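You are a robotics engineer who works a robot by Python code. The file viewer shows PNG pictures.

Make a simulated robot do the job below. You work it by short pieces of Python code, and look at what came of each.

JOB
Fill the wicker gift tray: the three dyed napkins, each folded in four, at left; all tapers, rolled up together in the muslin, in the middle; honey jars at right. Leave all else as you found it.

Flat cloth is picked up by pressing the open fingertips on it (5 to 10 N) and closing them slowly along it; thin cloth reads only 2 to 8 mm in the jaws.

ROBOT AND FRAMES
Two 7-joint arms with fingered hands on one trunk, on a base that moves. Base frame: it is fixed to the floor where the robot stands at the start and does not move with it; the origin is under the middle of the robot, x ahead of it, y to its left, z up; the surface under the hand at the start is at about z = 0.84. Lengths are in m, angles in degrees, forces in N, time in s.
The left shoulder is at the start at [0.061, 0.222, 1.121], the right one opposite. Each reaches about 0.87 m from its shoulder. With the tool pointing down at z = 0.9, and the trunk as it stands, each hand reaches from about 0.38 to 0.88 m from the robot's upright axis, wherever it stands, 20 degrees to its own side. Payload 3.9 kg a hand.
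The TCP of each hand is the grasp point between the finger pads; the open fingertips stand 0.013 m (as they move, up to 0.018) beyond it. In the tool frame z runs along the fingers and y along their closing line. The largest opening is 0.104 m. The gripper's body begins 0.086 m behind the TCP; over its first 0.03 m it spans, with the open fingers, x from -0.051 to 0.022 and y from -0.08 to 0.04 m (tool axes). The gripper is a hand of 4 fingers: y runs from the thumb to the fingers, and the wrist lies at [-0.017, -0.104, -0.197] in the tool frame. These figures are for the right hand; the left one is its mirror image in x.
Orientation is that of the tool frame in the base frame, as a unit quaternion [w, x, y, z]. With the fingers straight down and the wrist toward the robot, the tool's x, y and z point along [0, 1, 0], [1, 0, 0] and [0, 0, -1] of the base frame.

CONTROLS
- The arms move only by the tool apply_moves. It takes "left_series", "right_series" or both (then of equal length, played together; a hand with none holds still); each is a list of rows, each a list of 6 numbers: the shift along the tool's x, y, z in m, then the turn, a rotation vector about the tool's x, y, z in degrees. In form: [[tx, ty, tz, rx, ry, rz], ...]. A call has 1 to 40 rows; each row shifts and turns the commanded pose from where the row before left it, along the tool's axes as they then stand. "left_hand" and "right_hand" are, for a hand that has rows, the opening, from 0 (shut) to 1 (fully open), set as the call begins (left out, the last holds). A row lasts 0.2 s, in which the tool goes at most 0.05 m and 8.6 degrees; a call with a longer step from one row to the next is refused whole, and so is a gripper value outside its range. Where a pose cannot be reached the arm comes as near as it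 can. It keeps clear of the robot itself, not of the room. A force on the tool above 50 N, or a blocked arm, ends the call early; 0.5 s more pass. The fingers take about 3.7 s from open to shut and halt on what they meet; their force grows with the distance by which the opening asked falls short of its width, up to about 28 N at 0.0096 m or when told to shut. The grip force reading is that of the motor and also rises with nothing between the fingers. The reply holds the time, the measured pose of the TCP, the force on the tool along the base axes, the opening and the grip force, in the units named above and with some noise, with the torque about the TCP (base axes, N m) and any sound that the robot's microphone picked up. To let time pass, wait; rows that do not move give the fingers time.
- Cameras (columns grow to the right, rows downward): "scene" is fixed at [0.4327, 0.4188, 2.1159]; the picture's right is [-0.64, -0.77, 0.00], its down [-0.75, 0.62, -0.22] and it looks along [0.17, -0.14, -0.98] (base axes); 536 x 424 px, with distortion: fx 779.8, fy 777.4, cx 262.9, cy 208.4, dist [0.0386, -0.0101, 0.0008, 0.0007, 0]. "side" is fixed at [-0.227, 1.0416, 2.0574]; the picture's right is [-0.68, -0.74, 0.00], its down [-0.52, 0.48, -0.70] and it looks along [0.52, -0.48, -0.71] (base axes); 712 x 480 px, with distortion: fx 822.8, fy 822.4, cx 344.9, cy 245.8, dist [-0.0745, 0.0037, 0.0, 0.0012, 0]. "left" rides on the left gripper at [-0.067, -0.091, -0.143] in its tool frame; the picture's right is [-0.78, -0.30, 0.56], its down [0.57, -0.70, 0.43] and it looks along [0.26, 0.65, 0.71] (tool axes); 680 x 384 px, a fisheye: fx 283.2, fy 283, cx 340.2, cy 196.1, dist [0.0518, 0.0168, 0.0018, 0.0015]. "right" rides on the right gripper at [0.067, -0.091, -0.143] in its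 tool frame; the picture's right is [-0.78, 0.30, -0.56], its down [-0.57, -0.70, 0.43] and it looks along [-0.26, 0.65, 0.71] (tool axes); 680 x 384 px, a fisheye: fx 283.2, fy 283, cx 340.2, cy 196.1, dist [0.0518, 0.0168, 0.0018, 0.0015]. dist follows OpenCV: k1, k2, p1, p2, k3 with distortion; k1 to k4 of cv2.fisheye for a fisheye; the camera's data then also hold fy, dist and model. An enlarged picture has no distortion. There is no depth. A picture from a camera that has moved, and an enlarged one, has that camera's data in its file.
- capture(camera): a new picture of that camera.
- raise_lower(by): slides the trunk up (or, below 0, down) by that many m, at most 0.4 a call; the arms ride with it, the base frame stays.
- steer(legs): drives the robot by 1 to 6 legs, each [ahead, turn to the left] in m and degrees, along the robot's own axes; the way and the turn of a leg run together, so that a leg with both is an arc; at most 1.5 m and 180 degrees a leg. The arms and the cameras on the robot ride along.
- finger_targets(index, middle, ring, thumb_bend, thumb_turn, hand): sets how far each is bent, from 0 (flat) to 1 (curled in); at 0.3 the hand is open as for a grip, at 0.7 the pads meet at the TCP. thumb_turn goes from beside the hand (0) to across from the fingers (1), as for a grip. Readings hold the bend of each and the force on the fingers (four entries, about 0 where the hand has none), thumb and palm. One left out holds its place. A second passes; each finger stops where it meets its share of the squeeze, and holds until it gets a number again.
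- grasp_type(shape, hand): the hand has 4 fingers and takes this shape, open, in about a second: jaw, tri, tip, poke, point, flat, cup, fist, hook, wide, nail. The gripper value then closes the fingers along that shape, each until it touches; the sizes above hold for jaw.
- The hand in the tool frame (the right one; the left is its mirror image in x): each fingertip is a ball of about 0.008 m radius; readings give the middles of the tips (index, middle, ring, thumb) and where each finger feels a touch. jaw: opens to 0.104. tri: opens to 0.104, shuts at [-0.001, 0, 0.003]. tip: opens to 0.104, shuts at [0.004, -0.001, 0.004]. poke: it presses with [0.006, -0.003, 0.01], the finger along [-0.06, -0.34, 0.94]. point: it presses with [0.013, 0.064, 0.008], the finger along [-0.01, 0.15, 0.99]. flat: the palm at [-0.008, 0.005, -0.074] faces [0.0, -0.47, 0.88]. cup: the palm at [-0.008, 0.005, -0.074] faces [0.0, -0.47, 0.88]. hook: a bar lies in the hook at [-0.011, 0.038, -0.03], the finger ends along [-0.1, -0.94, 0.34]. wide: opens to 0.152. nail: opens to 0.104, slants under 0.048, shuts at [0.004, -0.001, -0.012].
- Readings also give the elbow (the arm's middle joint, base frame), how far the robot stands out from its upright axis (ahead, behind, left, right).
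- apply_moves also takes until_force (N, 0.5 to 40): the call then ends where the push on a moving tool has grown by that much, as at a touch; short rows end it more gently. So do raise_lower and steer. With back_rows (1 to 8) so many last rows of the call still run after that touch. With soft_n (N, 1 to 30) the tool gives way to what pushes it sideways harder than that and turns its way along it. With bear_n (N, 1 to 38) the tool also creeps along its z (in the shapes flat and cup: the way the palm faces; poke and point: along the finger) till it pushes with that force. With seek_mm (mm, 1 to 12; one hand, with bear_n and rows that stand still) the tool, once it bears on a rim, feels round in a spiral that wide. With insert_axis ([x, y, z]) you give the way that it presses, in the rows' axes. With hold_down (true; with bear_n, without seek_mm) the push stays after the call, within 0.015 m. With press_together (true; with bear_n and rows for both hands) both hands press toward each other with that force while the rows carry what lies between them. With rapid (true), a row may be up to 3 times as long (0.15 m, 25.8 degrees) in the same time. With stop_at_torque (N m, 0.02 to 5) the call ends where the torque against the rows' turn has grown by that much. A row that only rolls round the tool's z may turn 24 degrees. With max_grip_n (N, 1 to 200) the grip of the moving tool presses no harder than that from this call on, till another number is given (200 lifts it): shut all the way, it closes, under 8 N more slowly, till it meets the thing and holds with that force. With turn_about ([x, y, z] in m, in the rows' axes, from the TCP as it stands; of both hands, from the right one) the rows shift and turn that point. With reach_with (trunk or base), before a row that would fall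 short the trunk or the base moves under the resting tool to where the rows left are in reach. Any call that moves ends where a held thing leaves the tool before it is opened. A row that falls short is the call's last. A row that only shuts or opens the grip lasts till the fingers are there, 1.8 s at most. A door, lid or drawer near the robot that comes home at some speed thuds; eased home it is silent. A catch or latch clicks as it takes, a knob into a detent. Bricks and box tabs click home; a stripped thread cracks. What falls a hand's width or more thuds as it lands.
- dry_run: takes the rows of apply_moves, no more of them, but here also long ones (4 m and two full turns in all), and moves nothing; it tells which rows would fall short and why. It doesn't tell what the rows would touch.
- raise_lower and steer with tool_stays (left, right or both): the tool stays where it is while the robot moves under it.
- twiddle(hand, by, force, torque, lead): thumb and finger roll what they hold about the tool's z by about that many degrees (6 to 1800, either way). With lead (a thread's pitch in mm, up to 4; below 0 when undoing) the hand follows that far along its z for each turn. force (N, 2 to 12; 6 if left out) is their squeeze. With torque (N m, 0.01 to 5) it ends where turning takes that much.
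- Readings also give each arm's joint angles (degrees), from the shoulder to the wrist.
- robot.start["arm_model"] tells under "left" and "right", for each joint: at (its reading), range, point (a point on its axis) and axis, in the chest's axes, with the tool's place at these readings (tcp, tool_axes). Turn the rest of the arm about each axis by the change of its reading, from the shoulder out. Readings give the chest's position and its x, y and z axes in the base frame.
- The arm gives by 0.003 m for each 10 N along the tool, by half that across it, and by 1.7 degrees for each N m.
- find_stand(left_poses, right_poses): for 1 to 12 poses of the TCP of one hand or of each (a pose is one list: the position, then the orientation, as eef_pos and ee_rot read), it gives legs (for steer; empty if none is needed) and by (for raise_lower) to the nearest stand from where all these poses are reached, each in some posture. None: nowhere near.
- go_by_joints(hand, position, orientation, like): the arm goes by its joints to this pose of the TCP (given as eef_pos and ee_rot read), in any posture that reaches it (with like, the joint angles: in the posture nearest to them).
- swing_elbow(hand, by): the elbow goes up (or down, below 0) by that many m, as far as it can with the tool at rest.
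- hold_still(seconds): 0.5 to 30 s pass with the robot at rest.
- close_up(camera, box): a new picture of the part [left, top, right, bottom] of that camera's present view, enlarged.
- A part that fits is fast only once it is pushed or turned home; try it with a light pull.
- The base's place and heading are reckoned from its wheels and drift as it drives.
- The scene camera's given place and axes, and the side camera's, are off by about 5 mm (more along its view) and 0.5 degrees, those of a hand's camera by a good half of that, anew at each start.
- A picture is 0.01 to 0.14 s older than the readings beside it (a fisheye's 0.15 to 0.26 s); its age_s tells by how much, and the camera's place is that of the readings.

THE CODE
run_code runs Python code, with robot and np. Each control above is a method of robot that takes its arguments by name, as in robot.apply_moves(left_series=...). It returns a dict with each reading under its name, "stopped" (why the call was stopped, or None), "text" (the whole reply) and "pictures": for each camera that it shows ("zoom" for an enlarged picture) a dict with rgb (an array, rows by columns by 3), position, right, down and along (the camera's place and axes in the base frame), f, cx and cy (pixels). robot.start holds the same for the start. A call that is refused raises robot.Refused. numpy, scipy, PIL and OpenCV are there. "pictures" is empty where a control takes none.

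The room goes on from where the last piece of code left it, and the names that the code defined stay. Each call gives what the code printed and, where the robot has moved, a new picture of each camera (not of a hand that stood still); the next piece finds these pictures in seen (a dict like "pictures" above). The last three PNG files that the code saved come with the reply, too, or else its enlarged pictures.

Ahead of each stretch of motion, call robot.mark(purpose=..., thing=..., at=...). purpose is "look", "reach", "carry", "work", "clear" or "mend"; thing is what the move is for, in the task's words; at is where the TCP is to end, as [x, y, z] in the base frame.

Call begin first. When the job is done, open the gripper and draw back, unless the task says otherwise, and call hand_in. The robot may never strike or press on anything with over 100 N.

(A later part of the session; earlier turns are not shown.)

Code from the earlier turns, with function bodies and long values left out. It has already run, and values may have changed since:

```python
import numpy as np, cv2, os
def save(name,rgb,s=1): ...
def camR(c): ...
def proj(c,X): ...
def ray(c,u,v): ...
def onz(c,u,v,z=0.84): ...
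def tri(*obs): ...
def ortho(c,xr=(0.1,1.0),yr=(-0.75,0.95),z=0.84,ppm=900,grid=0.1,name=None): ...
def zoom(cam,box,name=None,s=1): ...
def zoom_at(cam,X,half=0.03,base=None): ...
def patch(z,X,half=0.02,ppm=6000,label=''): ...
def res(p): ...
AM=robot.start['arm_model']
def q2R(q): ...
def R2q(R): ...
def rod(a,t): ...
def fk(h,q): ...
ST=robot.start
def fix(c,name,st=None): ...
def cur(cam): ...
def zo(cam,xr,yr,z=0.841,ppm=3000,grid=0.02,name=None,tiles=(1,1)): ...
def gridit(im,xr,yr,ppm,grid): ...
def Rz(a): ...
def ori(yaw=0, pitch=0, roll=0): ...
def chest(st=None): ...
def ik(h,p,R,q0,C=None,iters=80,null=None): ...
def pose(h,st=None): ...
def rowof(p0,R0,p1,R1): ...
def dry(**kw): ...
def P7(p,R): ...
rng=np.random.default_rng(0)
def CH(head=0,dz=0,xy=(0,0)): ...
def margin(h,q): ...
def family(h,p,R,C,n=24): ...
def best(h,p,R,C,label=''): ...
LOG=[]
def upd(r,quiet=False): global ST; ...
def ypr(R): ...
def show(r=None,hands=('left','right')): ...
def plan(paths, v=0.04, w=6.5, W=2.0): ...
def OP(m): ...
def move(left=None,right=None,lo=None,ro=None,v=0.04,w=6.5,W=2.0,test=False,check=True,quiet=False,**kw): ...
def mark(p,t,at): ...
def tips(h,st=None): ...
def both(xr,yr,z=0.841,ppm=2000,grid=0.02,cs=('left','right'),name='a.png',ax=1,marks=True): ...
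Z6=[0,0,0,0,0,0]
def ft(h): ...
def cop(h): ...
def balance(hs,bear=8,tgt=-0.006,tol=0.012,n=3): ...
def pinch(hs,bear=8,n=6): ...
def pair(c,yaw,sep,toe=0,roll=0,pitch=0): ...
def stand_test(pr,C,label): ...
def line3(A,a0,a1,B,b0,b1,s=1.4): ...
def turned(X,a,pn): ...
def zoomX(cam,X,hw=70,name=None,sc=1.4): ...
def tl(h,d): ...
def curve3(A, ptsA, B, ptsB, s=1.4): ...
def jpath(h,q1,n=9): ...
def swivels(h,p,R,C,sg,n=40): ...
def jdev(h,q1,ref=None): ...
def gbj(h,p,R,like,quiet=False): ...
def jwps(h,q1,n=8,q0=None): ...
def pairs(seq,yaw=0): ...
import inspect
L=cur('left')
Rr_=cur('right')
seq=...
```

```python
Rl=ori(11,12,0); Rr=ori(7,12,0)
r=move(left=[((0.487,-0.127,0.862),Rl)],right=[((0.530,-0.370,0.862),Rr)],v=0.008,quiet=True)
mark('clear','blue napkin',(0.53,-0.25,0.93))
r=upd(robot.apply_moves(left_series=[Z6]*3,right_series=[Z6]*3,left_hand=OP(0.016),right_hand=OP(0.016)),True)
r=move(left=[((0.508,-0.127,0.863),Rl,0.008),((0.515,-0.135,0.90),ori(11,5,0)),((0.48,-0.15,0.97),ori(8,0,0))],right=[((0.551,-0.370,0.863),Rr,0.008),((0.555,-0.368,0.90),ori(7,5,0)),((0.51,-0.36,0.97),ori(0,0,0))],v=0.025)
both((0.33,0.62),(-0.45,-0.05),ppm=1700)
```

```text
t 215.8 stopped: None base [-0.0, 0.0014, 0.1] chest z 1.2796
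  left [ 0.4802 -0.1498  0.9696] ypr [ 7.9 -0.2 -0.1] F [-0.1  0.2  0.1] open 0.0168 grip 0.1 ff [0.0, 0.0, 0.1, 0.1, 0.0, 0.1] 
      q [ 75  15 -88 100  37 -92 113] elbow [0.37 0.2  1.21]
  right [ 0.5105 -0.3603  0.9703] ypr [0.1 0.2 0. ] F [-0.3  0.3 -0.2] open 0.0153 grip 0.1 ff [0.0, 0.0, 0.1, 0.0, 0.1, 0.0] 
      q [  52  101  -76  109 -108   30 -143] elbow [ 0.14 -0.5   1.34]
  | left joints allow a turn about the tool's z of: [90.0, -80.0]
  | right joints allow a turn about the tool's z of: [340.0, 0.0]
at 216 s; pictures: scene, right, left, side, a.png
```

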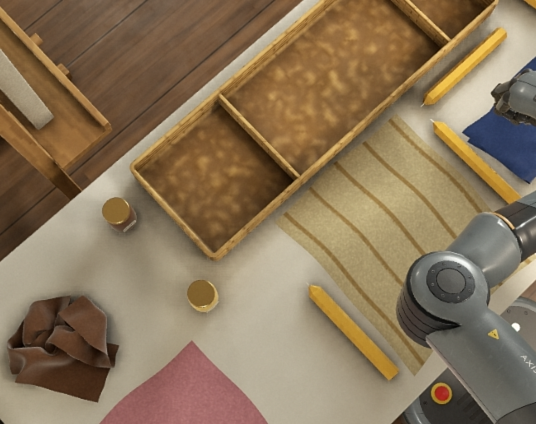

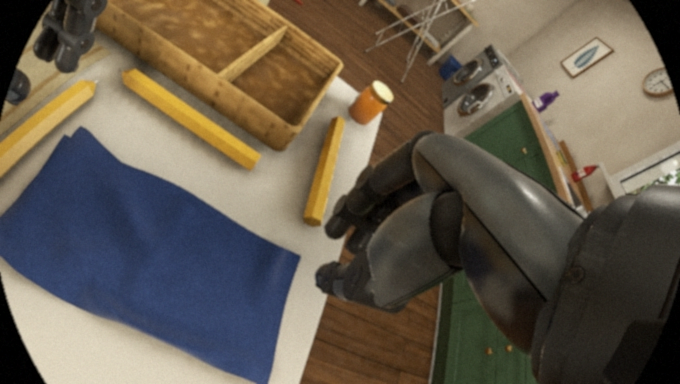

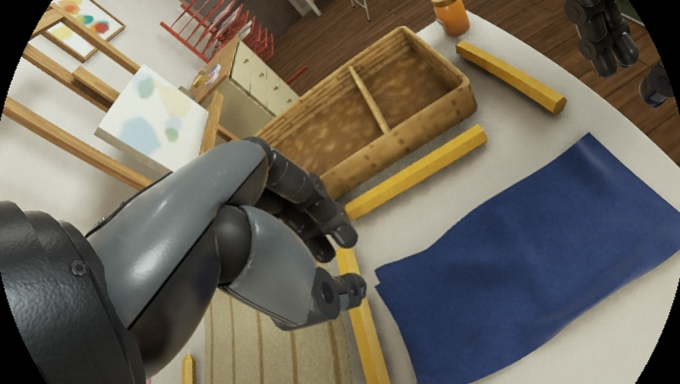

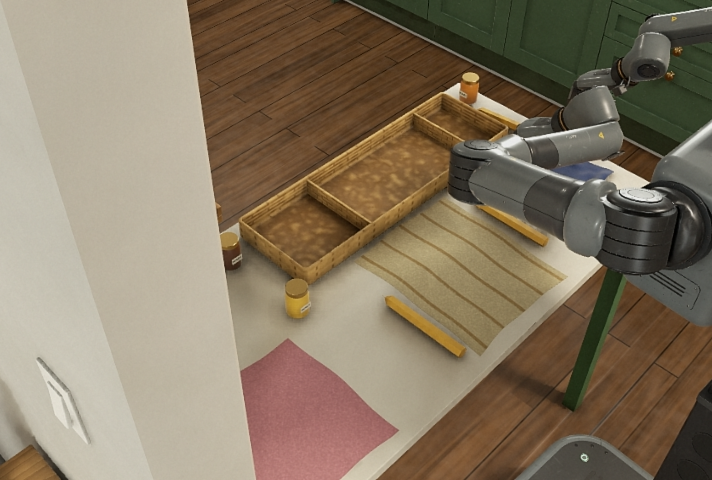

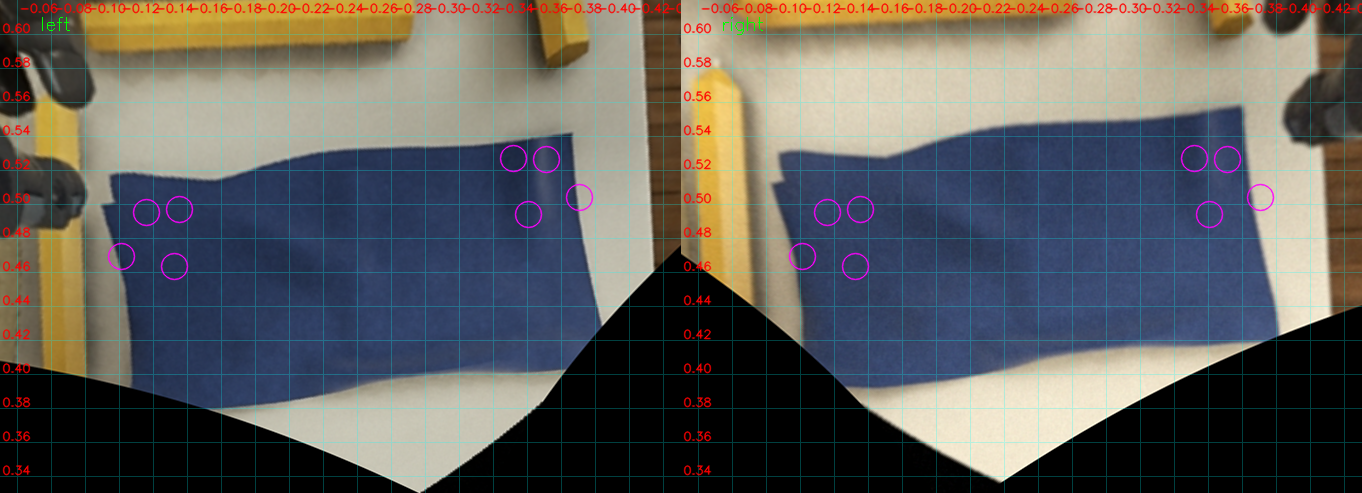

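```python
def opp(c,yaw,sep,far='left',pitch=0,roll=0):
    # fold line along direction yaw; hands face each other
    c=np.array(c,float); d=Rz(yaw)@np.array([1.,0,0]); s_=1 if far=='left' else -1
    return {'left':(c+s_*d*sep/2,ori(yaw-90,pitch,s_*-roll)),'right':(c-s_*d*sep/2,ori(yaw+90,pitch,s_*-roll))}
for dz in (0.16,0.08):
  for far in ('left','right'):
    C=CH(0,dz)
    print('dz',dz,'far',far)
    stand_test(opp((0.472,-0.253,0.855),7,0.10,far),C,' pinch')
    stand_test(opp((0.472,-0.253,1.03),7,0.10,far),C,' lift ')
    stand_test(opp((0.727,0.19,1.02),2.5,0.10,far),C,' trayR')
    stand_test(opp((0.727,0.33,0.875),2.5,0.10,far),C,' trayL')
```

```text
dz 0.16 far left
 pinch left m 23 [ 73   0 -88  56  88 -34 -18] elb [0.34 0.13 1.18]
 pinch right m 55 [ 25  74 -57  89 -61  57  80] elb [ 0.17 -0.49  1.2 ]
 lift  left m 36 [ 83  13 -76  77  86 -49  -4] elb [0.38 0.18 1.26]
 lift  right m 41 [ 19  84 -29 103 -60  73  96] elb [ 0.14 -0.5   1.25]
 trayR left none
 trayR right none
 trayL left none
 trayL right none
dz 0.16 far right
 pinch left m 9 [ 28 -14 -51  73  27 -65 -23] elb [0.2  0.12 1.04]
 pinch right m 54 [ 47  62 -75  67 -50  61  75] elb [ 0.25 -0.44  1.2 ]
 lift  left m 41 [ 93  18 -89  98  77 -38  23] elb [0.38 0.19 1.31]
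 lift  right m 49 [ 70  80 -88  85 -41  66  84] elb [ 0.24 -0.47  1.31]
 trayR left m 31 [ 61  39 -37  58  95 -84 -66] elb [0.34 0.34 1.21]
 trayR right none
 trayL left none
 trayL right none
dz 0.08 far left
 pinch left m 30 [ 74   7 -79  69  80 -44  -9] elb [0.36 0.16 1.12]
 pinch right m 46 [ 20  79 -42  98 -63  65  88] elb [ 0.15 -0.5   1.14]
 lift  left m 40 [ 94  17 -75  79  96 -52  -3] elb [0.38 0.18 1.24]
 lift  right m 37 [ 33  97 -39 107 -47  74  96] elb [ 0.14 -0.5   1.24]
 trayR left none
 trayR right none
 trayL left none
 trayL right none
dz 0.08 far right
 pinch left m 32 [ 63   9 -77  89  56 -51  10] elb [0.34 0.19 1.07]
 pinch right m 55 [ 64  73 -92  79 -39  59  76] elb [ 0.26 -0.46  1.19]
 lift  left m 39 [ 82  16 -67  99  74 -61  16] elb [0.38 0.19 1.18]
 lift  right m 35 [ 59  79 -59  84 -51  80  96] elb [ 0.23 -0.47  1.21]
 trayR left m 25 [ 66  42 -35  61  97 -90 -60] elb [0.34 0.35 1.16]
 trayR right none
 trayL left none
 trayL right none
at 216 s; pictures: none, as the robot has not moved
```

```python
print(ST['text'])
def st2(prs,C):
    o=[]
    for pr in prs:
        for h in pr:
            f=family(h,*pr[h],C,n=6); o.append('%s %3s'%(h[0],'--' if not f else '%.0f'%f[0][0]))
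        o.append('|')
    return ' '.join(o)
for xy in ((0.10,0.0),(0.14,0.05),(0.14,0.15)):
  for head in (0,20):
    for far in ('left','right'):
      C=CH(head,0.08,xy)
      print(xy,head,far,st2([opp((0.727,0.19,1.02),2.5,0.10,far),opp((0.727,0.33,0.875),2.5,0.10,far),opp((0.727,0.34,1.02),2.5,0.10,far),opp((0.727,0.20,0.875),2.5,0.10,far)],C))
```

```text
time: 215.8
left_eef_pos: [0.4802, -0.1498, 0.9696]
left_ee_rot: [0.002, 0.657, 0.754, 0.001]
left_contact_force: [-0.1, 0.2, 0.1]
left_torque: [-0.04, -0.03, -0.04]
left_opening: 0.0168
left_finger_force: 0.1
left_shape: tri
left_bend: [0.64, 0.64, 0.95, 0.63, 1.0]
left_finger forces: [0.0, 0.0, 0.1, 0.1, 0.0, 0.1]
left_fingertips: [[-0.0079, 0.0156, 0.0041], [0.0113, 0.0162, 0.0051], [0.0297, -0.0067, -0.0535], [-0.0002, -0.0172, 0.0028]]
left_joint angles: [74.9, 14.8, -88.3, 100.5, 37.3, -92.1, 113.2]
left_elbow: [0.3681, 0.2011, 1.2109]
right_eef_pos: [0.5105, -0.3603, 0.9703]
right_ee_rot: [-0.001, 0.707, 0.708, -0.001]
right_contact_force: [-0.3, 0.3, -0.2]
right_torque: [-0.04, -0.04, -0.02]
right_opening: 0.0153
right_finger_force: 0.1
right_shape: tri
right_bend: [0.64, 0.64, 0.95, 0.65, 1.0]
right_finger forces: [0.0, 0.0, 0.1, 0.0, 0.1, 0.0]
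right_fingertips: [[0.0082, 0.0161, 0.0038], [-0.0113, 0.0157, 0.0042], [-0.0303, -0.007, -0.0539], [-0.0004, -0.0165, 0.003]]
right_joint angles: [52.4, 100.8, -75.5, 108.7, -108.0, 29.8, -143.3]
right_elbow: [0.1389, -0.5011, 1.3421]
left joints allow a turn about the tool's z of: [90.0, -80.0]
right joints allow a turn about the tool's z of: [340.0, 0.0]
trunk travel left (down, up): [-0.732, 0.208]
robot x, y, heading: [-0.0, 0.0014, 0.1]
stands out: [0.57, 0.24, 0.29, 0.57]
chest position: [0.0003, -0.0003, 1.2796]
chest axes: [[1.0, 0.0, -0.0002], [0.0, 1.0, 0.0001], [0.0002, -0.0001, 1.0]]
(0.1, 0.0) 0 left l  19 r  40 | l  -- r  -- | l   9 r  -- | l  35 r  27 |
(0.1, 0.0) 0 right l  33 r  -- | l  23 r  -- | l  21 r  -- | l  37 r  -- |
(0.1, 0.0) 20 left l  -- r  32 | l  -- r  -- | l  -- r  35 | l  -- r  12 |
(0.1, 0.0) 20 right l  24 r  36 | l  18 r  -- | l  15 r  -- | l  16 r  25 |
(0.14, 0.05) 0 left l  12 r  44 | l  32 r  14 | l  18 r  15 | l  34 r  46 |
(0.14, 0.05) 0 right l  35 r  28 | l  27 r  -- | l  30 r  -- | l  24 r  -- |
(0.14, 0.05) 20 left l  31 r  25 | l  -- r  -- | l  -- r  28 | l  -- r  39 |
(0.14, 0.05) 20 right l  42 r  51 | l  14 r  18 | l  21 r  29 | l  30 r  42 |
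(0.14, 0.15) 0 left l  30 r  42 | l  36 r  40 | l  20 r  46 | l  48 r  53 |
(0.14, 0.15) 0 right l  36 r  42 | l  11 r  -- | l  23 r  -- | l  41 r  33 |
(0.14, 0.15) 20 left l  17 r  42 | l  -- r  38 | l  22 r  33 | l  -- r  50 |
(0.14, 0.15) 20 right l  39 r  52 | l  45 r  49 | l  23 r  30 | l  44 r  43 |
at 216 s; pictures: none, as the robot has not moved
```

```python
z=fix(zoom('side',[500,120,712,480]),'side')
im=z['rgb'].astype(np.uint8).copy(); im=cv2.resize(im,None,fx=1.3,fy=1.3,interpolation=cv2.INTER_CUBIC)
for zz,col in ((0.84,(255,0,0)),(1.0,(0,255,0)),(0.0,(0,255,255))):
    for r_ in (0.1,):
        P=np.array([[r_,r_,zz],[r_,-r_,zz],[-r_,-r_,zz],[-r_,r_,zz]]); uv=proj(z,P)*1.3
        cv2.polylines(im,[uv.astype(np.int32)],True,col,1,cv2.LINE_AA)
save('a.png',im); print(im.shape)
```

```text
(625, 926, 3)
at 216 s; pictures: a.png
```

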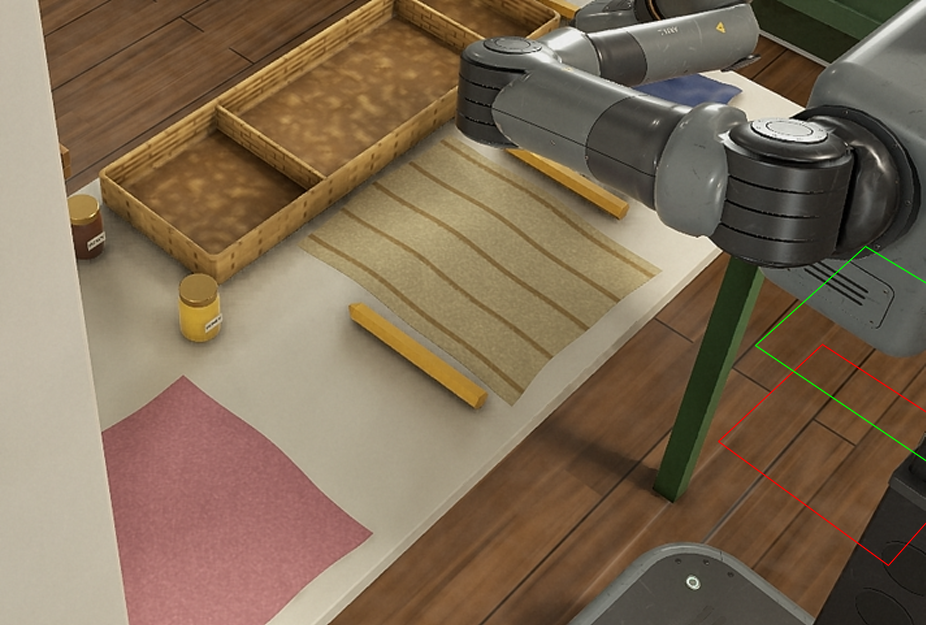

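```python
def arc(d,th,xy=(0,0),h0=0):
    if abs(th)<1e-6: v=np.array([d,0,0])
    else:
        r_=d/np.radians(th); v=np.array([r_*np.sin(np.radians(th)),r_*(1-np.cos(np.radians(th))),0])
    return np.array(xy)+(Rz(h0)@v)[:2],h0+th
def st2(prs,C,n=8):
    o=[]
    for pr in prs:
        for h in pr:
            f=family(h,*pr[h],C,n=n); o.append('%s %3s'%(h[0],'--' if not f else '%.0f'%f[0][0]))
        o.append('|')
    return ' '.join(o)
for d,th in ((0.17,8),(0.17,16),(0.19,24)):
    xy,head=arc(d,th)
    for far in ('left','right'):
      C=CH(head,0.10,xy)
      print(np.round(xy,3),head,far,st2([opp((0.727,0.19,1.02),2.5,0.10,far),opp((0.727,0.33,0.875),2.5,0.10,far),opp((0.727,0.34,1.02),2.5,0.10,far),opp((0.727,0.20,0.875),2.5,0.10,far)],C))
```

```text
[0.169 0.012] 8 left l  24 r  31 | l  29 r  25 | l  21 r  33 | l  29 r  36 |
[0.169 0.012] 8 right l  36 r  50 | l   8 r  -- | l   5 r  -- | l   8 r  37 |
[0.168 0.024] 16 left l  32 r  38 | l  26 r  34 | l  20 r  23 | l  28 r  39 |
[0.168 0.024] 16 right l  45 r  48 | l  25 r  -- | l  17 r  24 | l  33 r  51 |
[0.184 0.039] 24 left l  29 r  29 | l  -- r  35 | l  14 r  25 | l  31 r  33 |
[0.184 0.039] 24 right l  36 r  38 | l  10 r  42 | l  16 r  40 | l  42 r  48 |
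at 216 s; pictures: none, as the robot has not moved
```

```python
pr=opp((0.474,-0.253,0.93),7,0.095,'left')
print(move(left=[pr['left']],right=[pr['right']],test=True))
rows,PP=plan({'left':[pr['left']],'right':[pr['right']]})
C=chest()
for h in ('left','right'):
    q=np.array(ST[h+'_joint angles'])
    for p,R in PP[h][::2]+[PP[h][-1]]:
        q,e,pts=ik(h,p,R,q,C,iters=40); print(h,np.round(p,3),ypr(R),np.round(q).astype(int),'%.4f'%e,np.round(pts[3],2))
```

```text
17 rows; right hand would fall short: row 4, 5, 6, 7, 8, 9, 10, 11, 12, 13, 14, 15, 16 (row 4: joint 7 at its end (1 is at the shoulder); short by 0.006 m and 5.0 degrees; another posture of the arm reaches the last pose; with reach_with the robot looks for a place from which the rows are in reach)
False
left [ 0.481 -0.152  0.969] [ 6.3 -0.2 -0.1] [ 75  15 -89 101  37 -91 112] 0.0000 [0.37 0.2  1.21]
left [ 0.486 -0.163  0.964] [-4.2 -0.2 -0.1] [ 76  17 -90 100  36 -82 104] 0.0000 [0.37 0.21 1.22]
left [ 0.491 -0.176  0.959] [-16.4  -0.2  -0. ] [ 77  18 -92  99  35 -72  95] 0.0000 [0.37 0.21 1.22]
left [ 0.497 -0.189  0.954] [-28.5  -0.2  -0. ] [ 78  19 -93  97  36 -62  84] 0.0001 [0.37 0.22 1.23]
left [ 0.502 -0.202  0.948] [-40.6  -0.1   0. ] [ 79  19 -94  94  40 -52  72] 0.0001 [0.37 0.21 1.23]
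left [ 0.507 -0.215  0.943] [-52.7  -0.1   0. ] [ 81  18 -95  89  48 -41  58] 0.0001 [0.38 0.2  1.24]
left [ 0.513 -0.228  0.938] [-64.8  -0.1   0. ] [ 85  15 -98  84  63 -32  38] 0.0000 [0.38 0.19 1.26]
left [ 0.518 -0.241  0.933] [-76.9  -0.    0. ] [ 88  10 -98  75  87 -28   8] 0.0001 [0.37 0.16 1.27]
left [ 0.521 -0.247  0.93 ] [-83.   0.   0.] [ 86   7 -94  69  97 -32  -9] 0.0001 [0.37 0.15 1.25]
left [ 0.521 -0.247  0.93 ] [-83.   0.   0.] [ 86   7 -94  69  97 -32  -9] 0.0001 [0.37 0.15 1.25]
right [ 0.509 -0.359  0.97 ] [1.8 0.2 0. ] [  52  101  -76  109 -107   29 -146] 0.0000 [ 0.14 -0.5   1.34]
right [ 0.499 -0.347  0.965] [13.   0.1  0. ] [  51  102  -78  108  -91   22 -170] 0.0000 [ 0.13 -0.5   1.34]
right [ 0.488 -0.333  0.96 ] [25.9  0.1  0. ] [   9   94  -33  105  -80   29 -172] 0.0925 [ 0.11 -0.51  1.29]
right [ 0.477 -0.32   0.954] [38.8  0.1  0. ] [  -3   72   -8  100  -89   51 -172] 0.1556 [ 0.09 -0.5   1.18]
right [ 0.466 -0.306  0.949] [51.8  0.1  0. ] [   0   63   -5   97  -90   63 -172] 0.2089 [ 0.1  -0.48  1.15]
right [ 0.455 -0.293  0.943] [64.7  0.1  0. ] [   4   58   -6   93  -90   72 -172] 0.2529 [ 0.12 -0.47  1.13]
right [ 0.444 -0.279  0.938] [77.6  0.   0. ] [   9   54   -9   89  -90   79 -172] 0.2910 [ 0.14 -0.45  1.11]
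right [ 0.432 -0.266  0.933] [90.5  0.   0. ] [  14   52  -13   85  -90   85 -172] 0.3251 [ 0.16 -0.44  1.11]
right [ 0.427 -0.259  0.93 ] [97.  0.  0.] [  17   51  -16   84  -90   88 -172] 0.3410 [ 0.17 -0.44  1.11]
right [ 0.427 -0.259  0.93 ] [97.  0.  0.] [  17   51  -16   84  -90   88 -172] 0.3410 [ 0.17 -0.44  1.11]
at 216 s; pictures: scene, side
```

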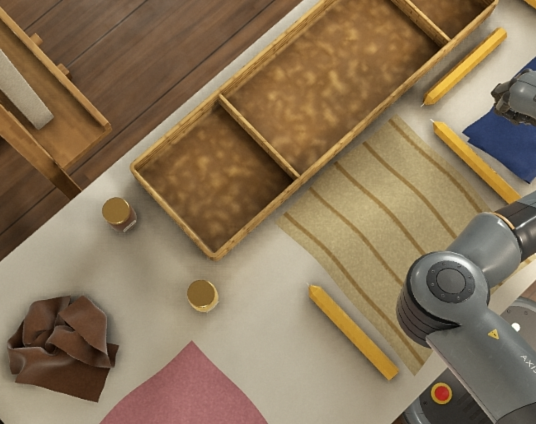

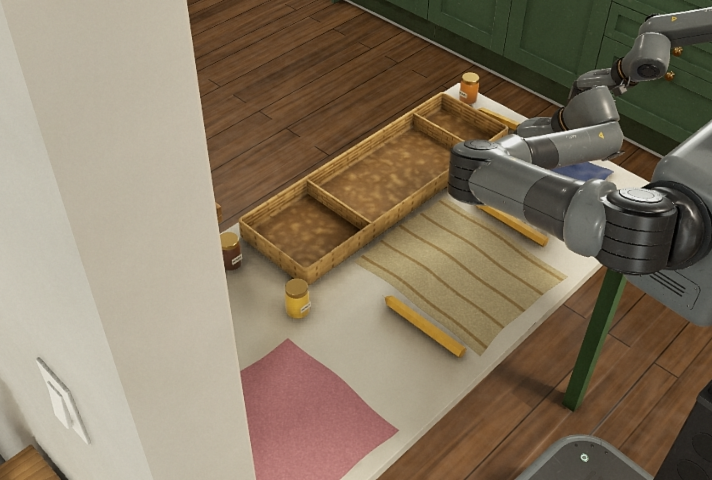

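```python
print(robot.start['arm_model']['right']['at']); print(robot.start['arm_model']['right']['range']); print(np.round(robot.start['arm_model']['right']['axis'],2))
def allsol(h,p,R,C,n=60):
    rg=np.array(AM[h]['range']); out=[]
    for i in range(n):
        q0=rng.uniform(rg[:,0]+15,rg[:,1]-15)
        q,e,pts=ik(h,p,R,q0,C,iters=50)
        if e<1e-3: out.append((q,pts[3]))
    out.sort(key=lambda t:(np.sign(t[0][5]),t[1][2])); return out
C=chest()
print('now')
for q,e in allsol('right',*pose('right'),C): print(np.round(q).astype(int),np.round(e,2))
print('goal')
for q,e in allsol('right',*pr['right'],C): print(np.round(q).astype(int),np.round(e,2))
```

```text
[89.68, 45.03, -61.2, 104.79, -115.28, 92.43, -104.57]
[[-66.0, 170.0], [-23.0, 147.0], [-147.0, 147.0], [2.0, 144.0], [-164.0, 164.0], [-115.0, 115.0], [-172.0, 172.0]]
[[ 0.   -0.96  0.3 ]
 [-0.01 -0.3  -0.96]
 [ 0.88 -0.45  0.13]
 [-0.22 -0.15  0.96]
 [ 0.17  0.97  0.19]
 [-0.77  0.25 -0.58]
 [ 0.6   0.   -0.8 ]]
now
[  4   8  14 120  13 -89  -7] [ 0.12 -0.27  1.  ]
[  2  15  10 121  18 -87  -1] [ 0.11 -0.3   1.  ]
[ 12  -6  23 118   3 -92 -21] [ 0.16 -0.2   1.  ]
[  1  18   9 121  20 -86   2] [ 0.1  -0.32  1.01]
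[ -1  23   7 121  23 -84   6] [ 0.09 -0.34  1.01]
[ -4  35   2 122  29 -78  15] [ 0.08 -0.39  1.04]
[ -5  41   0 123  32 -75  20] [ 0.07 -0.41  1.06]
[ -6  45  -1 123  33 -73  22] [ 0.07 -0.43  1.07]
[ -7  61  -7 123  39 -63  34] [ 0.07 -0.48  1.13]
[ -7  73 -12 124  41 -55  43] [ 0.08 -0.5   1.19]
[  2  91 -28 125  42 -42  58] [ 0.1  -0.51  1.27]
[  4  93 -31 125  42 -41  59] [ 0.1  -0.51  1.28]
[ 16  98 -46 125  40 -36  65] [ 0.11 -0.51  1.31]
[ 38 102 -71 126  36 -32  71] [ 0.12 -0.51  1.33]
[ 42 102 -76 126  36 -32  72] [ 0.13 -0.51  1.33]
[ 53 102 -88 126  34 -31  74] [ 0.13 -0.5   1.34]
[  71  102 -108  125   31  -29   78] [ 0.14 -0.5   1.35]
[  99  100 -139  123   25  -25   85] [ 0.15 -0.49  1.37]
[115  -2 144 109 -55 -57 -99] [ 0.35 -0.11  1.38]
[ 116   -1  144  109  -55  -56 -100] [ 0.35 -0.11  1.38]
[-58 128  17 117  22 -17 101] [ 0.16 -0.47  1.4 ]
[-51 135   6 114   2 -11 127] [ 0.18 -0.45  1.42]
[ -49  144    4  105  -51   -3 -172] [ 0.2  -0.42  1.44]
[   7    3   36  114 -161   90  150] [ 0.13 -0.25  1.  ]
[   9    0   39  115 -164   91  147] [ 0.14 -0.24  1.  ]
[  -1   29   22  110 -144   80  171] [ 0.09 -0.37  1.03]
[  -2   29   21  110 -143   80  172] [ 0.09 -0.38  1.03]
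[  -5   53   10  108 -129   67 -172] [ 0.08 -0.46  1.11]
[  -5   53   10  108 -129   67 -172] [ 0.08 -0.46  1.11]
[  -5   53   10  108 -129   67 -172] [ 0.08 -0.46  1.11]
[  -5   53   10  108 -129   67 -172] [ 0.08 -0.46  1.11]
[  -5   53   10  108 -129   67 -172] [ 0.08 -0.46  1.11]
[   1   86  -14  107 -114   45 -154] [ 0.1  -0.51  1.25]
[ 98 -23 137 124 151  73  78] [ 0.33 -0.05  1.26]
[106 -17 146 124 148  68  71] [ 0.34 -0.06  1.3 ]
[107 -16 147 124 147  67  70] [ 0.34 -0.06  1.31]
[107 -16 147 124 147  67  70] [ 0.34 -0.06  1.31]
[  39  100  -61  108 -108   32 -144] [ 0.13 -0.5   1.33]
[  55  101  -79  109 -108   30 -143] [ 0.14 -0.5   1.34]
[  72  101  -97  109 -109   28 -141] [ 0.15 -0.5   1.36]
[ 116   93 -147  107 -110   18 -131] [ 0.18 -0.47  1.4 ]
[ 116   93 -147  107 -110   18 -131] [ 0.18 -0.47  1.4 ]
goal
[   5   21    7  115   65 -115  -72] [ 0.12 -0.33  1.01]
[   5   21    7  115   65 -115  -72] [ 0.12 -0.33  1.01]
[   5   21    7  115   65 -115  -72] [ 0.12 -0.33  1.01]
[   5   21    7  115   65 -115  -72] [ 0.12 -0.33  1.01]
[   5   21    7  115   65 -115  -72] [ 0.12 -0.33  1.01]
[   5   21    7  115   65 -115  -72] [ 0.12 -0.33  1.01]
[   4   26    5  115   69 -111  -71] [ 0.12 -0.35  1.02]
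[   3   32    2  116   74 -106  -69] [ 0.12 -0.38  1.04]
[   3   38   -1  116   79 -101  -68] [ 0.11 -0.4   1.05]
[  3  49  -6 116  86 -92 -67] [ 0.11 -0.44  1.09]
[  3  51  -7 116  88 -90 -67] [ 0.11 -0.44  1.1 ]
[  4  55 -10 116  91 -86 -67] [ 0.12 -0.46  1.11]
[  79   88 -103  115  134  -45  -85] [ 0.21 -0.48  1.34]
[  81   88 -106  115  136  -44  -86] [ 0.21 -0.48  1.35]
[  92   85 -119  114  142  -42  -91] [ 0.22 -0.47  1.37]
[   6   20   17   96 -123  115   85] [ 0.13 -0.33  1.02]
[   6   21   16   96 -122  115   86] [ 0.13 -0.33  1.02]
[  9  63 -20  94 -80  79  93] [ 0.13 -0.47  1.15]
[ 13  71 -30  95 -72  72  91] [ 0.14 -0.49  1.18]
[ 19  77 -40  96 -65  66  89] [ 0.15 -0.5   1.21]
[ 43  86 -74  99 -49  55  80] [ 0.18 -0.5   1.28]
[ 48  87 -81  99 -46  53  79] [ 0.18 -0.5   1.29]
[ 49  87 -81  99 -46  53  79] [ 0.18 -0.5   1.29]
[ 52  88 -85 100 -44  52  78] [ 0.19 -0.49  1.29]
[ 60  88 -95 100 -41  50  75] [ 0.19 -0.49  1.31]
[107 -11 147 117  99  94  -3] [ 0.35 -0.08  1.32]
[  69   88 -106  101  -36   48   72] [ 0.2  -0.49  1.32]
[  72   88 -111  101  -34   47   71] [ 0.2  -0.48  1.33]
[ 100   81 -146  104  -13   40   55] [ 0.24 -0.46  1.38]
at 216 s; pictures: none, as the robot has not moved
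```

```python
C=chest()
pg,Rg=opp((0.474,-0.253,0.96),7,0.095,'left')['right']
for q0 in ([4,55,-10,116,91,-86,-67],[20,80,-40,116,110,-60,-72],[50,90,-75,116,125,-50,-78]):
    q,e,pts=ik('right',pg,Rg,np.array(q0,float),C,iters=60); print(np.round(q),e,np.round(pts[3],2)); jpath('right',q)
```

```text
[  5.  57.  -7. 119.  94. -88. -64.] 7.494944556876946e-06 [ 0.12 -0.46  1.12]
[ 0.51  -0.361  0.97 ] [0.1 0.2 0.1] [ 0.14 -0.5   1.34]
[ 0.55  -0.219  1.043] [-11.5   0.7  39. ] [ 0.16 -0.5   1.32]
[ 0.598 -0.162  1.151] [-22.8  14.1  75.3] [ 0.17 -0.5   1.29]
[ 0.65  -0.195  1.229] [-26.6  36.6 109. ] [ 0.17 -0.5   1.26]
[ 0.686 -0.277  1.231] [-12.7  61.3 152.6] [ 0.17 -0.49  1.23]
[ 0.683 -0.348  1.155] [  53.7   68.9 -115.2] [ 0.17 -0.49  1.2 ]
[ 0.63  -0.364  1.049] [ 88.4  47.8 -56.2] [ 0.16 -0.48  1.18]
[ 0.536 -0.322  0.971] [ 95.3  23.  -25.1] [ 0.14 -0.47  1.15]
[ 0.427 -0.259  0.96 ] [97.  0. -0.] [ 0.12 -0.46  1.12]
[ 23.  85. -35. 119. 115. -63. -70.] 4.668785651274619e-05 [ 0.15 -0.5   1.26]
[ 0.51  -0.361  0.97 ] [0.1 0.2 0.1] [ 0.14 -0.5   1.34]
[ 0.54  -0.249  1.035] [-14.3   4.3  35.8] [ 0.14 -0.5   1.33]
[ 0.588 -0.207  1.127] [-26.9  19.6  67.6] [ 0.15 -0.5   1.32]
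[ 0.64  -0.236  1.193] [-33.2  42.6  96.3] [ 0.15 -0.5   1.31]
[ 0.676 -0.305  1.197] [-24.2  68.5 133.5] [ 0.15 -0.5   1.3 ]
[ 0.675 -0.367  1.137] [  74.4   75.3 -103.1] [ 0.16 -0.5   1.29]
[ 0.626 -0.382  1.045] [ 99.9  49.8 -53.2] [ 0.15 -0.5   1.28]
[ 0.536 -0.339  0.972] [100.7  23.7 -26.2] [ 0.15 -0.5   1.27]
[ 0.427 -0.259  0.96 ] [97. -0. -0.] [ 0.15 -0.5   1.26]
[ 54.  92. -72. 119. 126. -53. -77.] 3.7209411310246024e-05 [ 0.17 -0.5   1.32]
[ 0.51  -0.361  0.97 ] [0.1 0.2 0.1] [ 0.14 -0.5   1.34]
[ 0.535 -0.257  1.032] [-14.8   5.9  34.5] [ 0.14 -0.5   1.34]
[ 0.582 -0.217  1.118] [-27.7  21.9  64.5] [ 0.15 -0.5   1.34]
[ 0.636 -0.243  1.179] [-35.4  45.   90.7] [ 0.15 -0.5   1.33]
[ 0.673 -0.306  1.183] [-31.1  71.4 122.5] [ 0.16 -0.5   1.33]
[ 0.673 -0.364  1.127] [ 92.4  77.1 -89.4] [ 0.16 -0.5   1.33]
[ 0.625 -0.38   1.041] [107.2  50.  -50. ] [ 0.17 -0.5   1.32]
[ 0.535 -0.34   0.972] [104.2  23.5 -25.7] [ 0.17 -0.5   1.32]
[ 0.427 -0.259  0.96 ] [97.  0. -0.] [ 0.17 -0.5   1.32]
at 216 s; pictures: none, as the robot has not moved
```

```python
pg,Rg=opp((0.474,-0.262,0.97),7,0.095,'left')['right']
q,e,pts=ik('right',pg,Rg,np.array([45,90,-65,119,122,-55,-75.]),chest(),iters=60); print(np.round(q),e)
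mark('reach','centre line of the half-folded blue napkin',pg)
try:
    gbj('right',pg,Rg,q)
except robot.Refused as ex: print('refused',ex)
```

```text
[ 47.  93. -62. 119. 126. -56. -76.] 1.1144425047740357e-05
t 220.9 stopped: None base [-0.0, 0.0014, 0.1] chest z 1.2792
  right [ 0.4277 -0.2677  0.9699] ypr [97.2  0.  -0.2] F [-0.3  0.2  0.3] open 0.015 grip 0.1 ff [0.0, 0.0, 0.0, 0.0, 0.0, 0.0] 
      q [ 44  93 -59 119 125 -57 -76] elbow [ 0.16 -0.5   1.31]
at 221 s; pictures: scene, right, side
```

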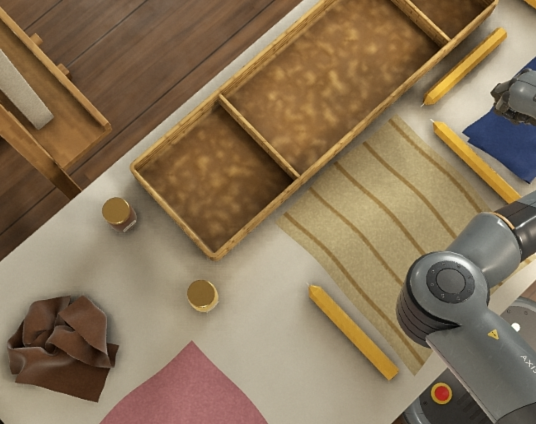

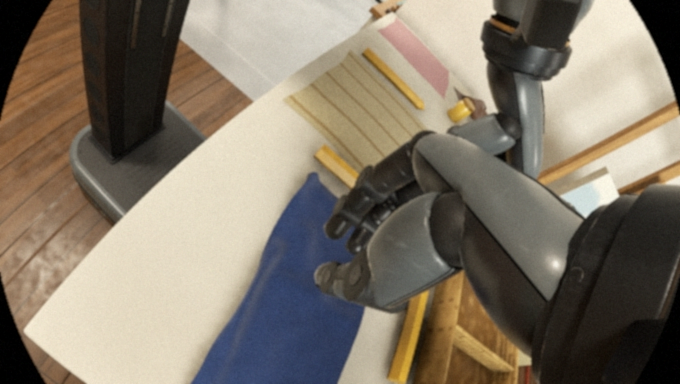

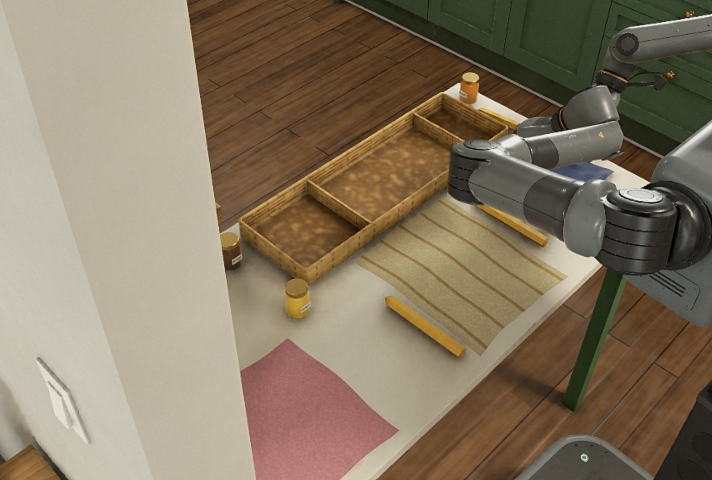

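```python
def family(h,p,R,C,n=24):
    out=[]
    for i in range(n):
        if h=='left': q0=np.array([rng.uniform(-30,130),rng.uniform(0,100),rng.uniform(-100,100),rng.uniform(40,130),rng.uniform(0,150),-rng.uniform(20,110),rng.uniform(-60,150)])
        else: q0=np.array([rng.uniform(-30,130),rng.uniform(0,100),rng.uniform(-100,60),rng.uniform(40,130),rng.uniform(-60,120),-rng.uniform(20,110),rng.uniform(-100,100)])
        q,e,pts=ik(h,p,R,q0,C,iters=40)
        if e<1e-3 and q[5]<0 and pts[3,2]>0.93: out.append((margin(h,q).min(),q,pts))
    out.sort(key=lambda t:-t[0]); return out
zo('right',(0.33,0.62),(-0.45,-0.05),ppm=2000,name='b.png')
pr=opp((0.474,-0.253,0.915),7,0.095,'left')
mark('reach','centre line of the half-folded blue napkin',pr['left'][0])
r=move(left=[((0.52,-0.205,0.955),ori(-45)),pr['left']],right=[((0.427,-0.263,0.945),None),pr['right']],lo=0.029,ro=0.029)
both((0.33,0.62),(-0.45,-0.05),ppm=1700)
```

```text
t 224.9 stopped: None base [-0.0, 0.0014, 0.1] chest z 1.2795
  left [ 0.5207 -0.2475  0.9147] ypr [-82.7  -0.2  -0.1] F [ 0.1  0.2 -0.1] open 0.0291 grip 0.0 ff [0.0, 0.0, 0.0, 0.1, 0.0, 0.0] 
      q [ 81   6 -91  67  91 -34  -9] elbow [0.37 0.15 1.23]
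  right [ 0.4267 -0.2592  0.9144] ypr [96.8 -0.   0.3] F [-0.3  0.2  0.2] open 0.0273 grip 0.0 ff [0.1, 0.1, 0.0, 0.0, 0.1, 0.1] 
      q [ 40  86 -62 115 119 -53 -76] elbow [ 0.18 -0.5   1.28]
  | left joints allow a turn about the tool's z of: [30.0, 0.0]
  | right joints allow a turn about the tool's z of: [30.0, -70.0]
at 225 s; pictures: scene, right, left, side, b.png, a.png
```

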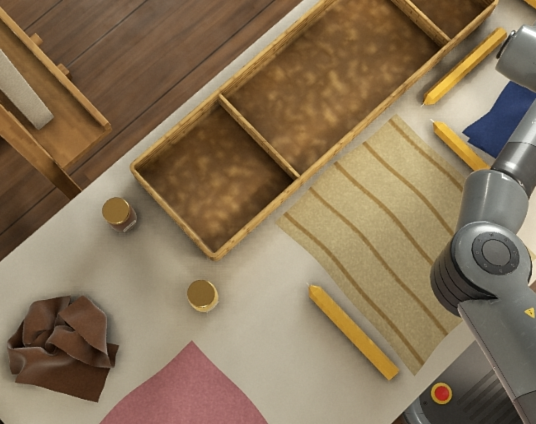

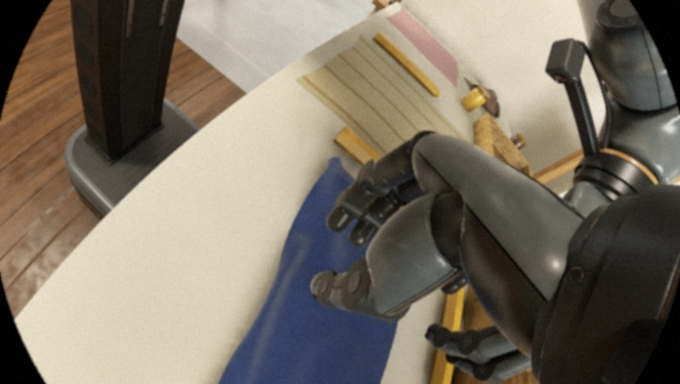

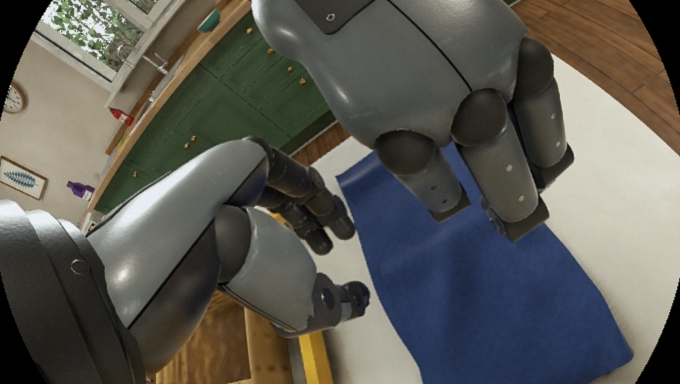

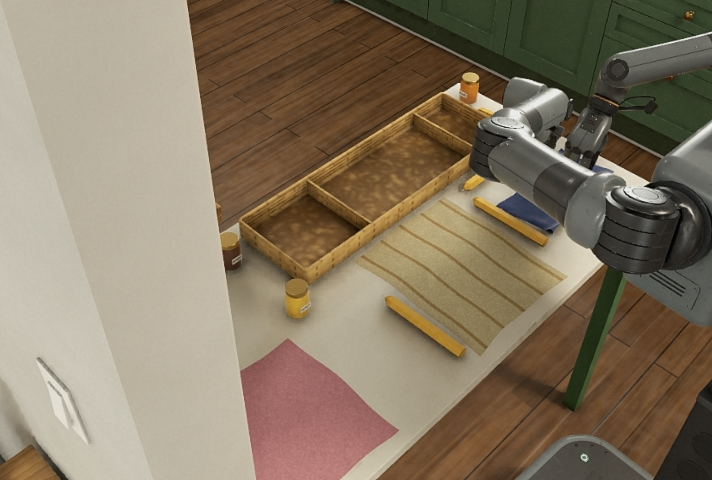

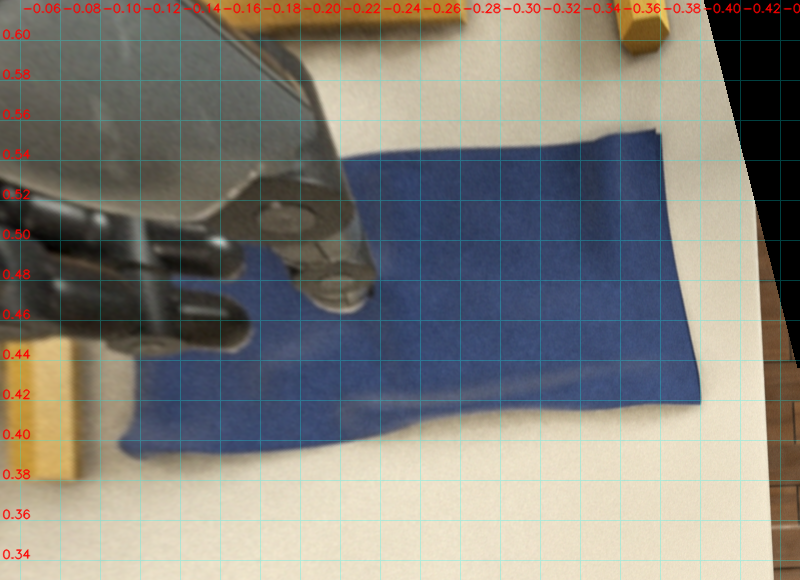

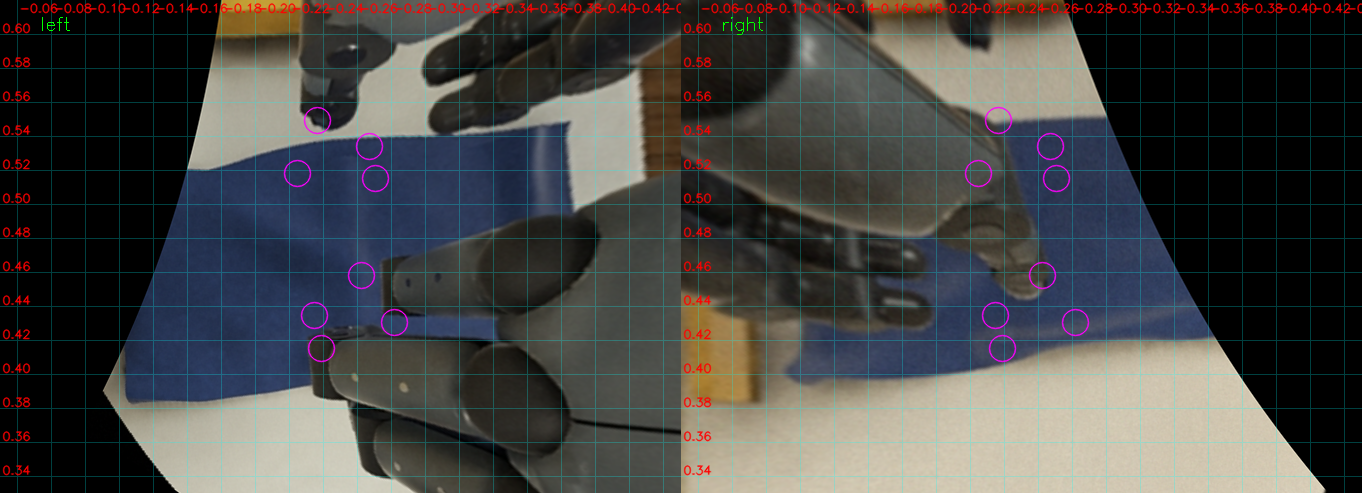

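```python
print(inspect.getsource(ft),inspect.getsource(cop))
pl=(np.array([0.517,-0.250,0.861]),ori(-83,-0.7,-5)); pr_=(np.array([0.435,-0.258,0.861]),ori(97,-0.7,-5))
r=move(left=[pl],right=[pr_],v=0.02,quiet=True)
mark('work','pinch the blue napkin on its centre line',pl[0])
upd(robot.apply_moves(left_series=[Z6]*4,right_series=[Z6]*4,bear_n=8),True); show(None)
for h in('left','right'): ft(h)
```

```text
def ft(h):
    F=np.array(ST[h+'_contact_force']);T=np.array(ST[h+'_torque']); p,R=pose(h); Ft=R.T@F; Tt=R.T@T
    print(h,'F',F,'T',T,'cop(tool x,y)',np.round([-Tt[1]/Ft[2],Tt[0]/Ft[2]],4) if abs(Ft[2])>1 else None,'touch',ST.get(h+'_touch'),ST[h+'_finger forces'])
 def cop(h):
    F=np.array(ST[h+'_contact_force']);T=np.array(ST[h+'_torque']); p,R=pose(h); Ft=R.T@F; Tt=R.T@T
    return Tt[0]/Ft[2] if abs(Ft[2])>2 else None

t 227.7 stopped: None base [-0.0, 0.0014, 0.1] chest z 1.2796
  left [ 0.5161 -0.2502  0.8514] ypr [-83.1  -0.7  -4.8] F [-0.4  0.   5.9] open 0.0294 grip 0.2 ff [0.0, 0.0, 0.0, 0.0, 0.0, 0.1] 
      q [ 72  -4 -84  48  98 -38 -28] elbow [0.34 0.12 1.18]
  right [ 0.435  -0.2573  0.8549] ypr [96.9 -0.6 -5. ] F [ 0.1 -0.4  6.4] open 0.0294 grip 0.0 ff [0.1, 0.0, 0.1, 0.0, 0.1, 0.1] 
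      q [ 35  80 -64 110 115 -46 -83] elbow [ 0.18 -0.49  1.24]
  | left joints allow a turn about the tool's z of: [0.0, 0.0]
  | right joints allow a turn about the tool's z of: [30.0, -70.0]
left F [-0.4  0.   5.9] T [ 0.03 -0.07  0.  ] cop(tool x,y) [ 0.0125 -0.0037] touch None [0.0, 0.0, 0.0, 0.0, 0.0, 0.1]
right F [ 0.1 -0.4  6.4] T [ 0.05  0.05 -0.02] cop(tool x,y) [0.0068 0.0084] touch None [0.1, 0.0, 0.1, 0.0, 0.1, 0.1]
at 228 s; pictures: scene, right, left, side
```

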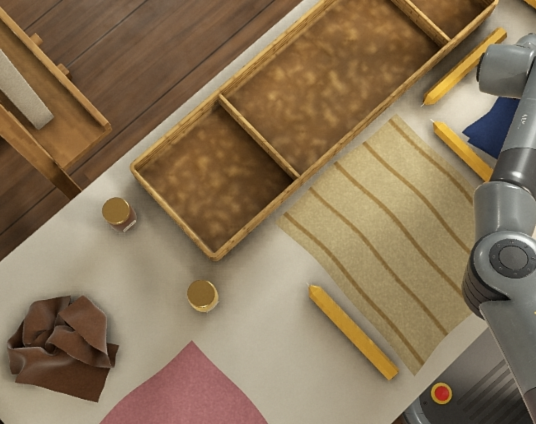

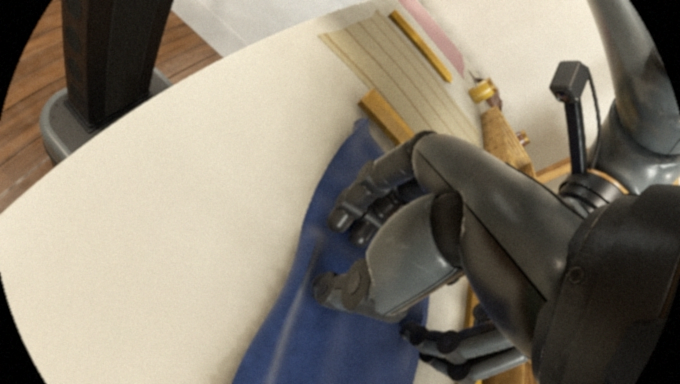

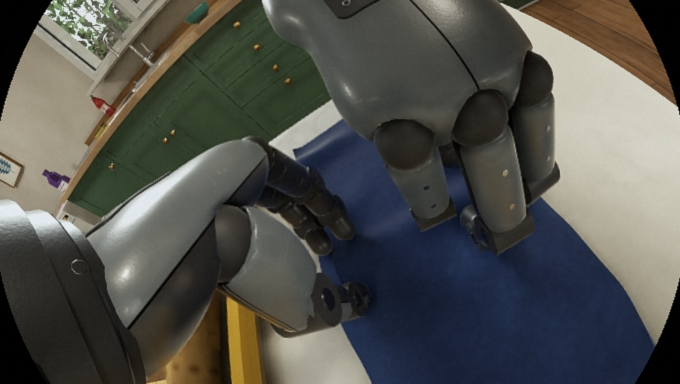

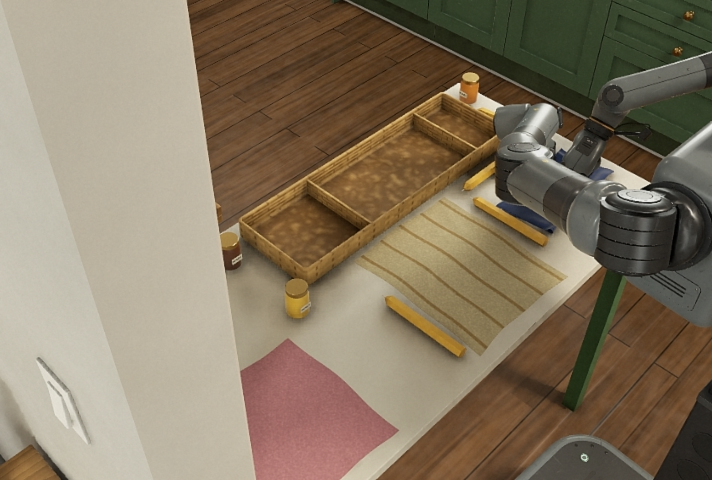

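```python
import re
def rd(txt,key): 
    m=re.search(key+r': (\[.*\])',txt); return np.array(eval(m.group(1)))
for h in('left','right'):
    F0=rd(LOG[-2],h+'_contact_force');T0=rd(LOG[-2],h+'_torque'); R=pose(h)[1]
    F=R.T@(np.array(ST[h+'_contact_force'])-F0);T=R.T@(np.array(ST[h+'_torque'])-T0); print(h,F0,T0,'cop',np.round([-T[1]/F[2],T[0]/F[2]],4))
balance(('left','right'))
pinch(('left','right'))
```

```text
left [-0.4  0.3  0.1] [-0.05 -0.06  0.01] cop [ 0.0034 -0.0136]
right [-0.2  0.4  0.5] [-0.09 -0.02 -0.01] cop [0.0089 0.0249]
left F [-0.8  0.4  7.2] T [ 0.12 -0.05  0.03] cop(tool x,y) [ 0.009  -0.0155] touch None [0.0, 0.1, 0.0, 0.0, 0.0, 0.0]
right F [-0.6 -0.9  8. ] T [0. 0. 0.] cop(tool x,y) [ 0. -0.] touch None [0.1, 0.0, 0.0, 0.1, 0.0, 0.0]
t 231.8 stopped: None base [-0.0, 0.0014, 0.1] chest z 1.2795
  left [ 0.515  -0.2502  0.8509] ypr [-83.1  -0.9  -4.8] F [-1.3 -0.3  8.4] open 0.0 grip 27.9 ff [0.1, 0.1, 0.0, 0.1, 0.1, 0.1] 
      q [ 72  -4 -84  48  98 -38 -28] elbow [0.34 0.12 1.18]
  right [ 0.4357 -0.2562  0.8555] ypr [97.2 -0.8 -5.4] F [ 0.3 -0.5 10.7] open 0.0 grip 27.6 ff [0.1, 0.1, 0.1, 0.1, 0.0, 0.0] 
      q [ 35  80 -63 110 115 -46 -83] elbow [ 0.18 -0.49  1.24]
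  | left joints allow a turn about the tool's z of: [0.0, 0.0]
  | right joints allow a turn about the tool's z of: [30.0, -70.0]
[[-0.0069, 0.0033, 0.0038], [0.0111, 0.0015, 0.0025], [0.0306, -0.0052, -0.0642], [0.0009, -0.0116, 0.0019]]
[[0.0063, 0.0039, 0.0038], [-0.0103, 0.0056, 0.0054], [-0.0298, -0.0054, -0.0633], [-0.0025, -0.0095, 0.0037]]
at 232 s; pictures: scene, right, left, side
```

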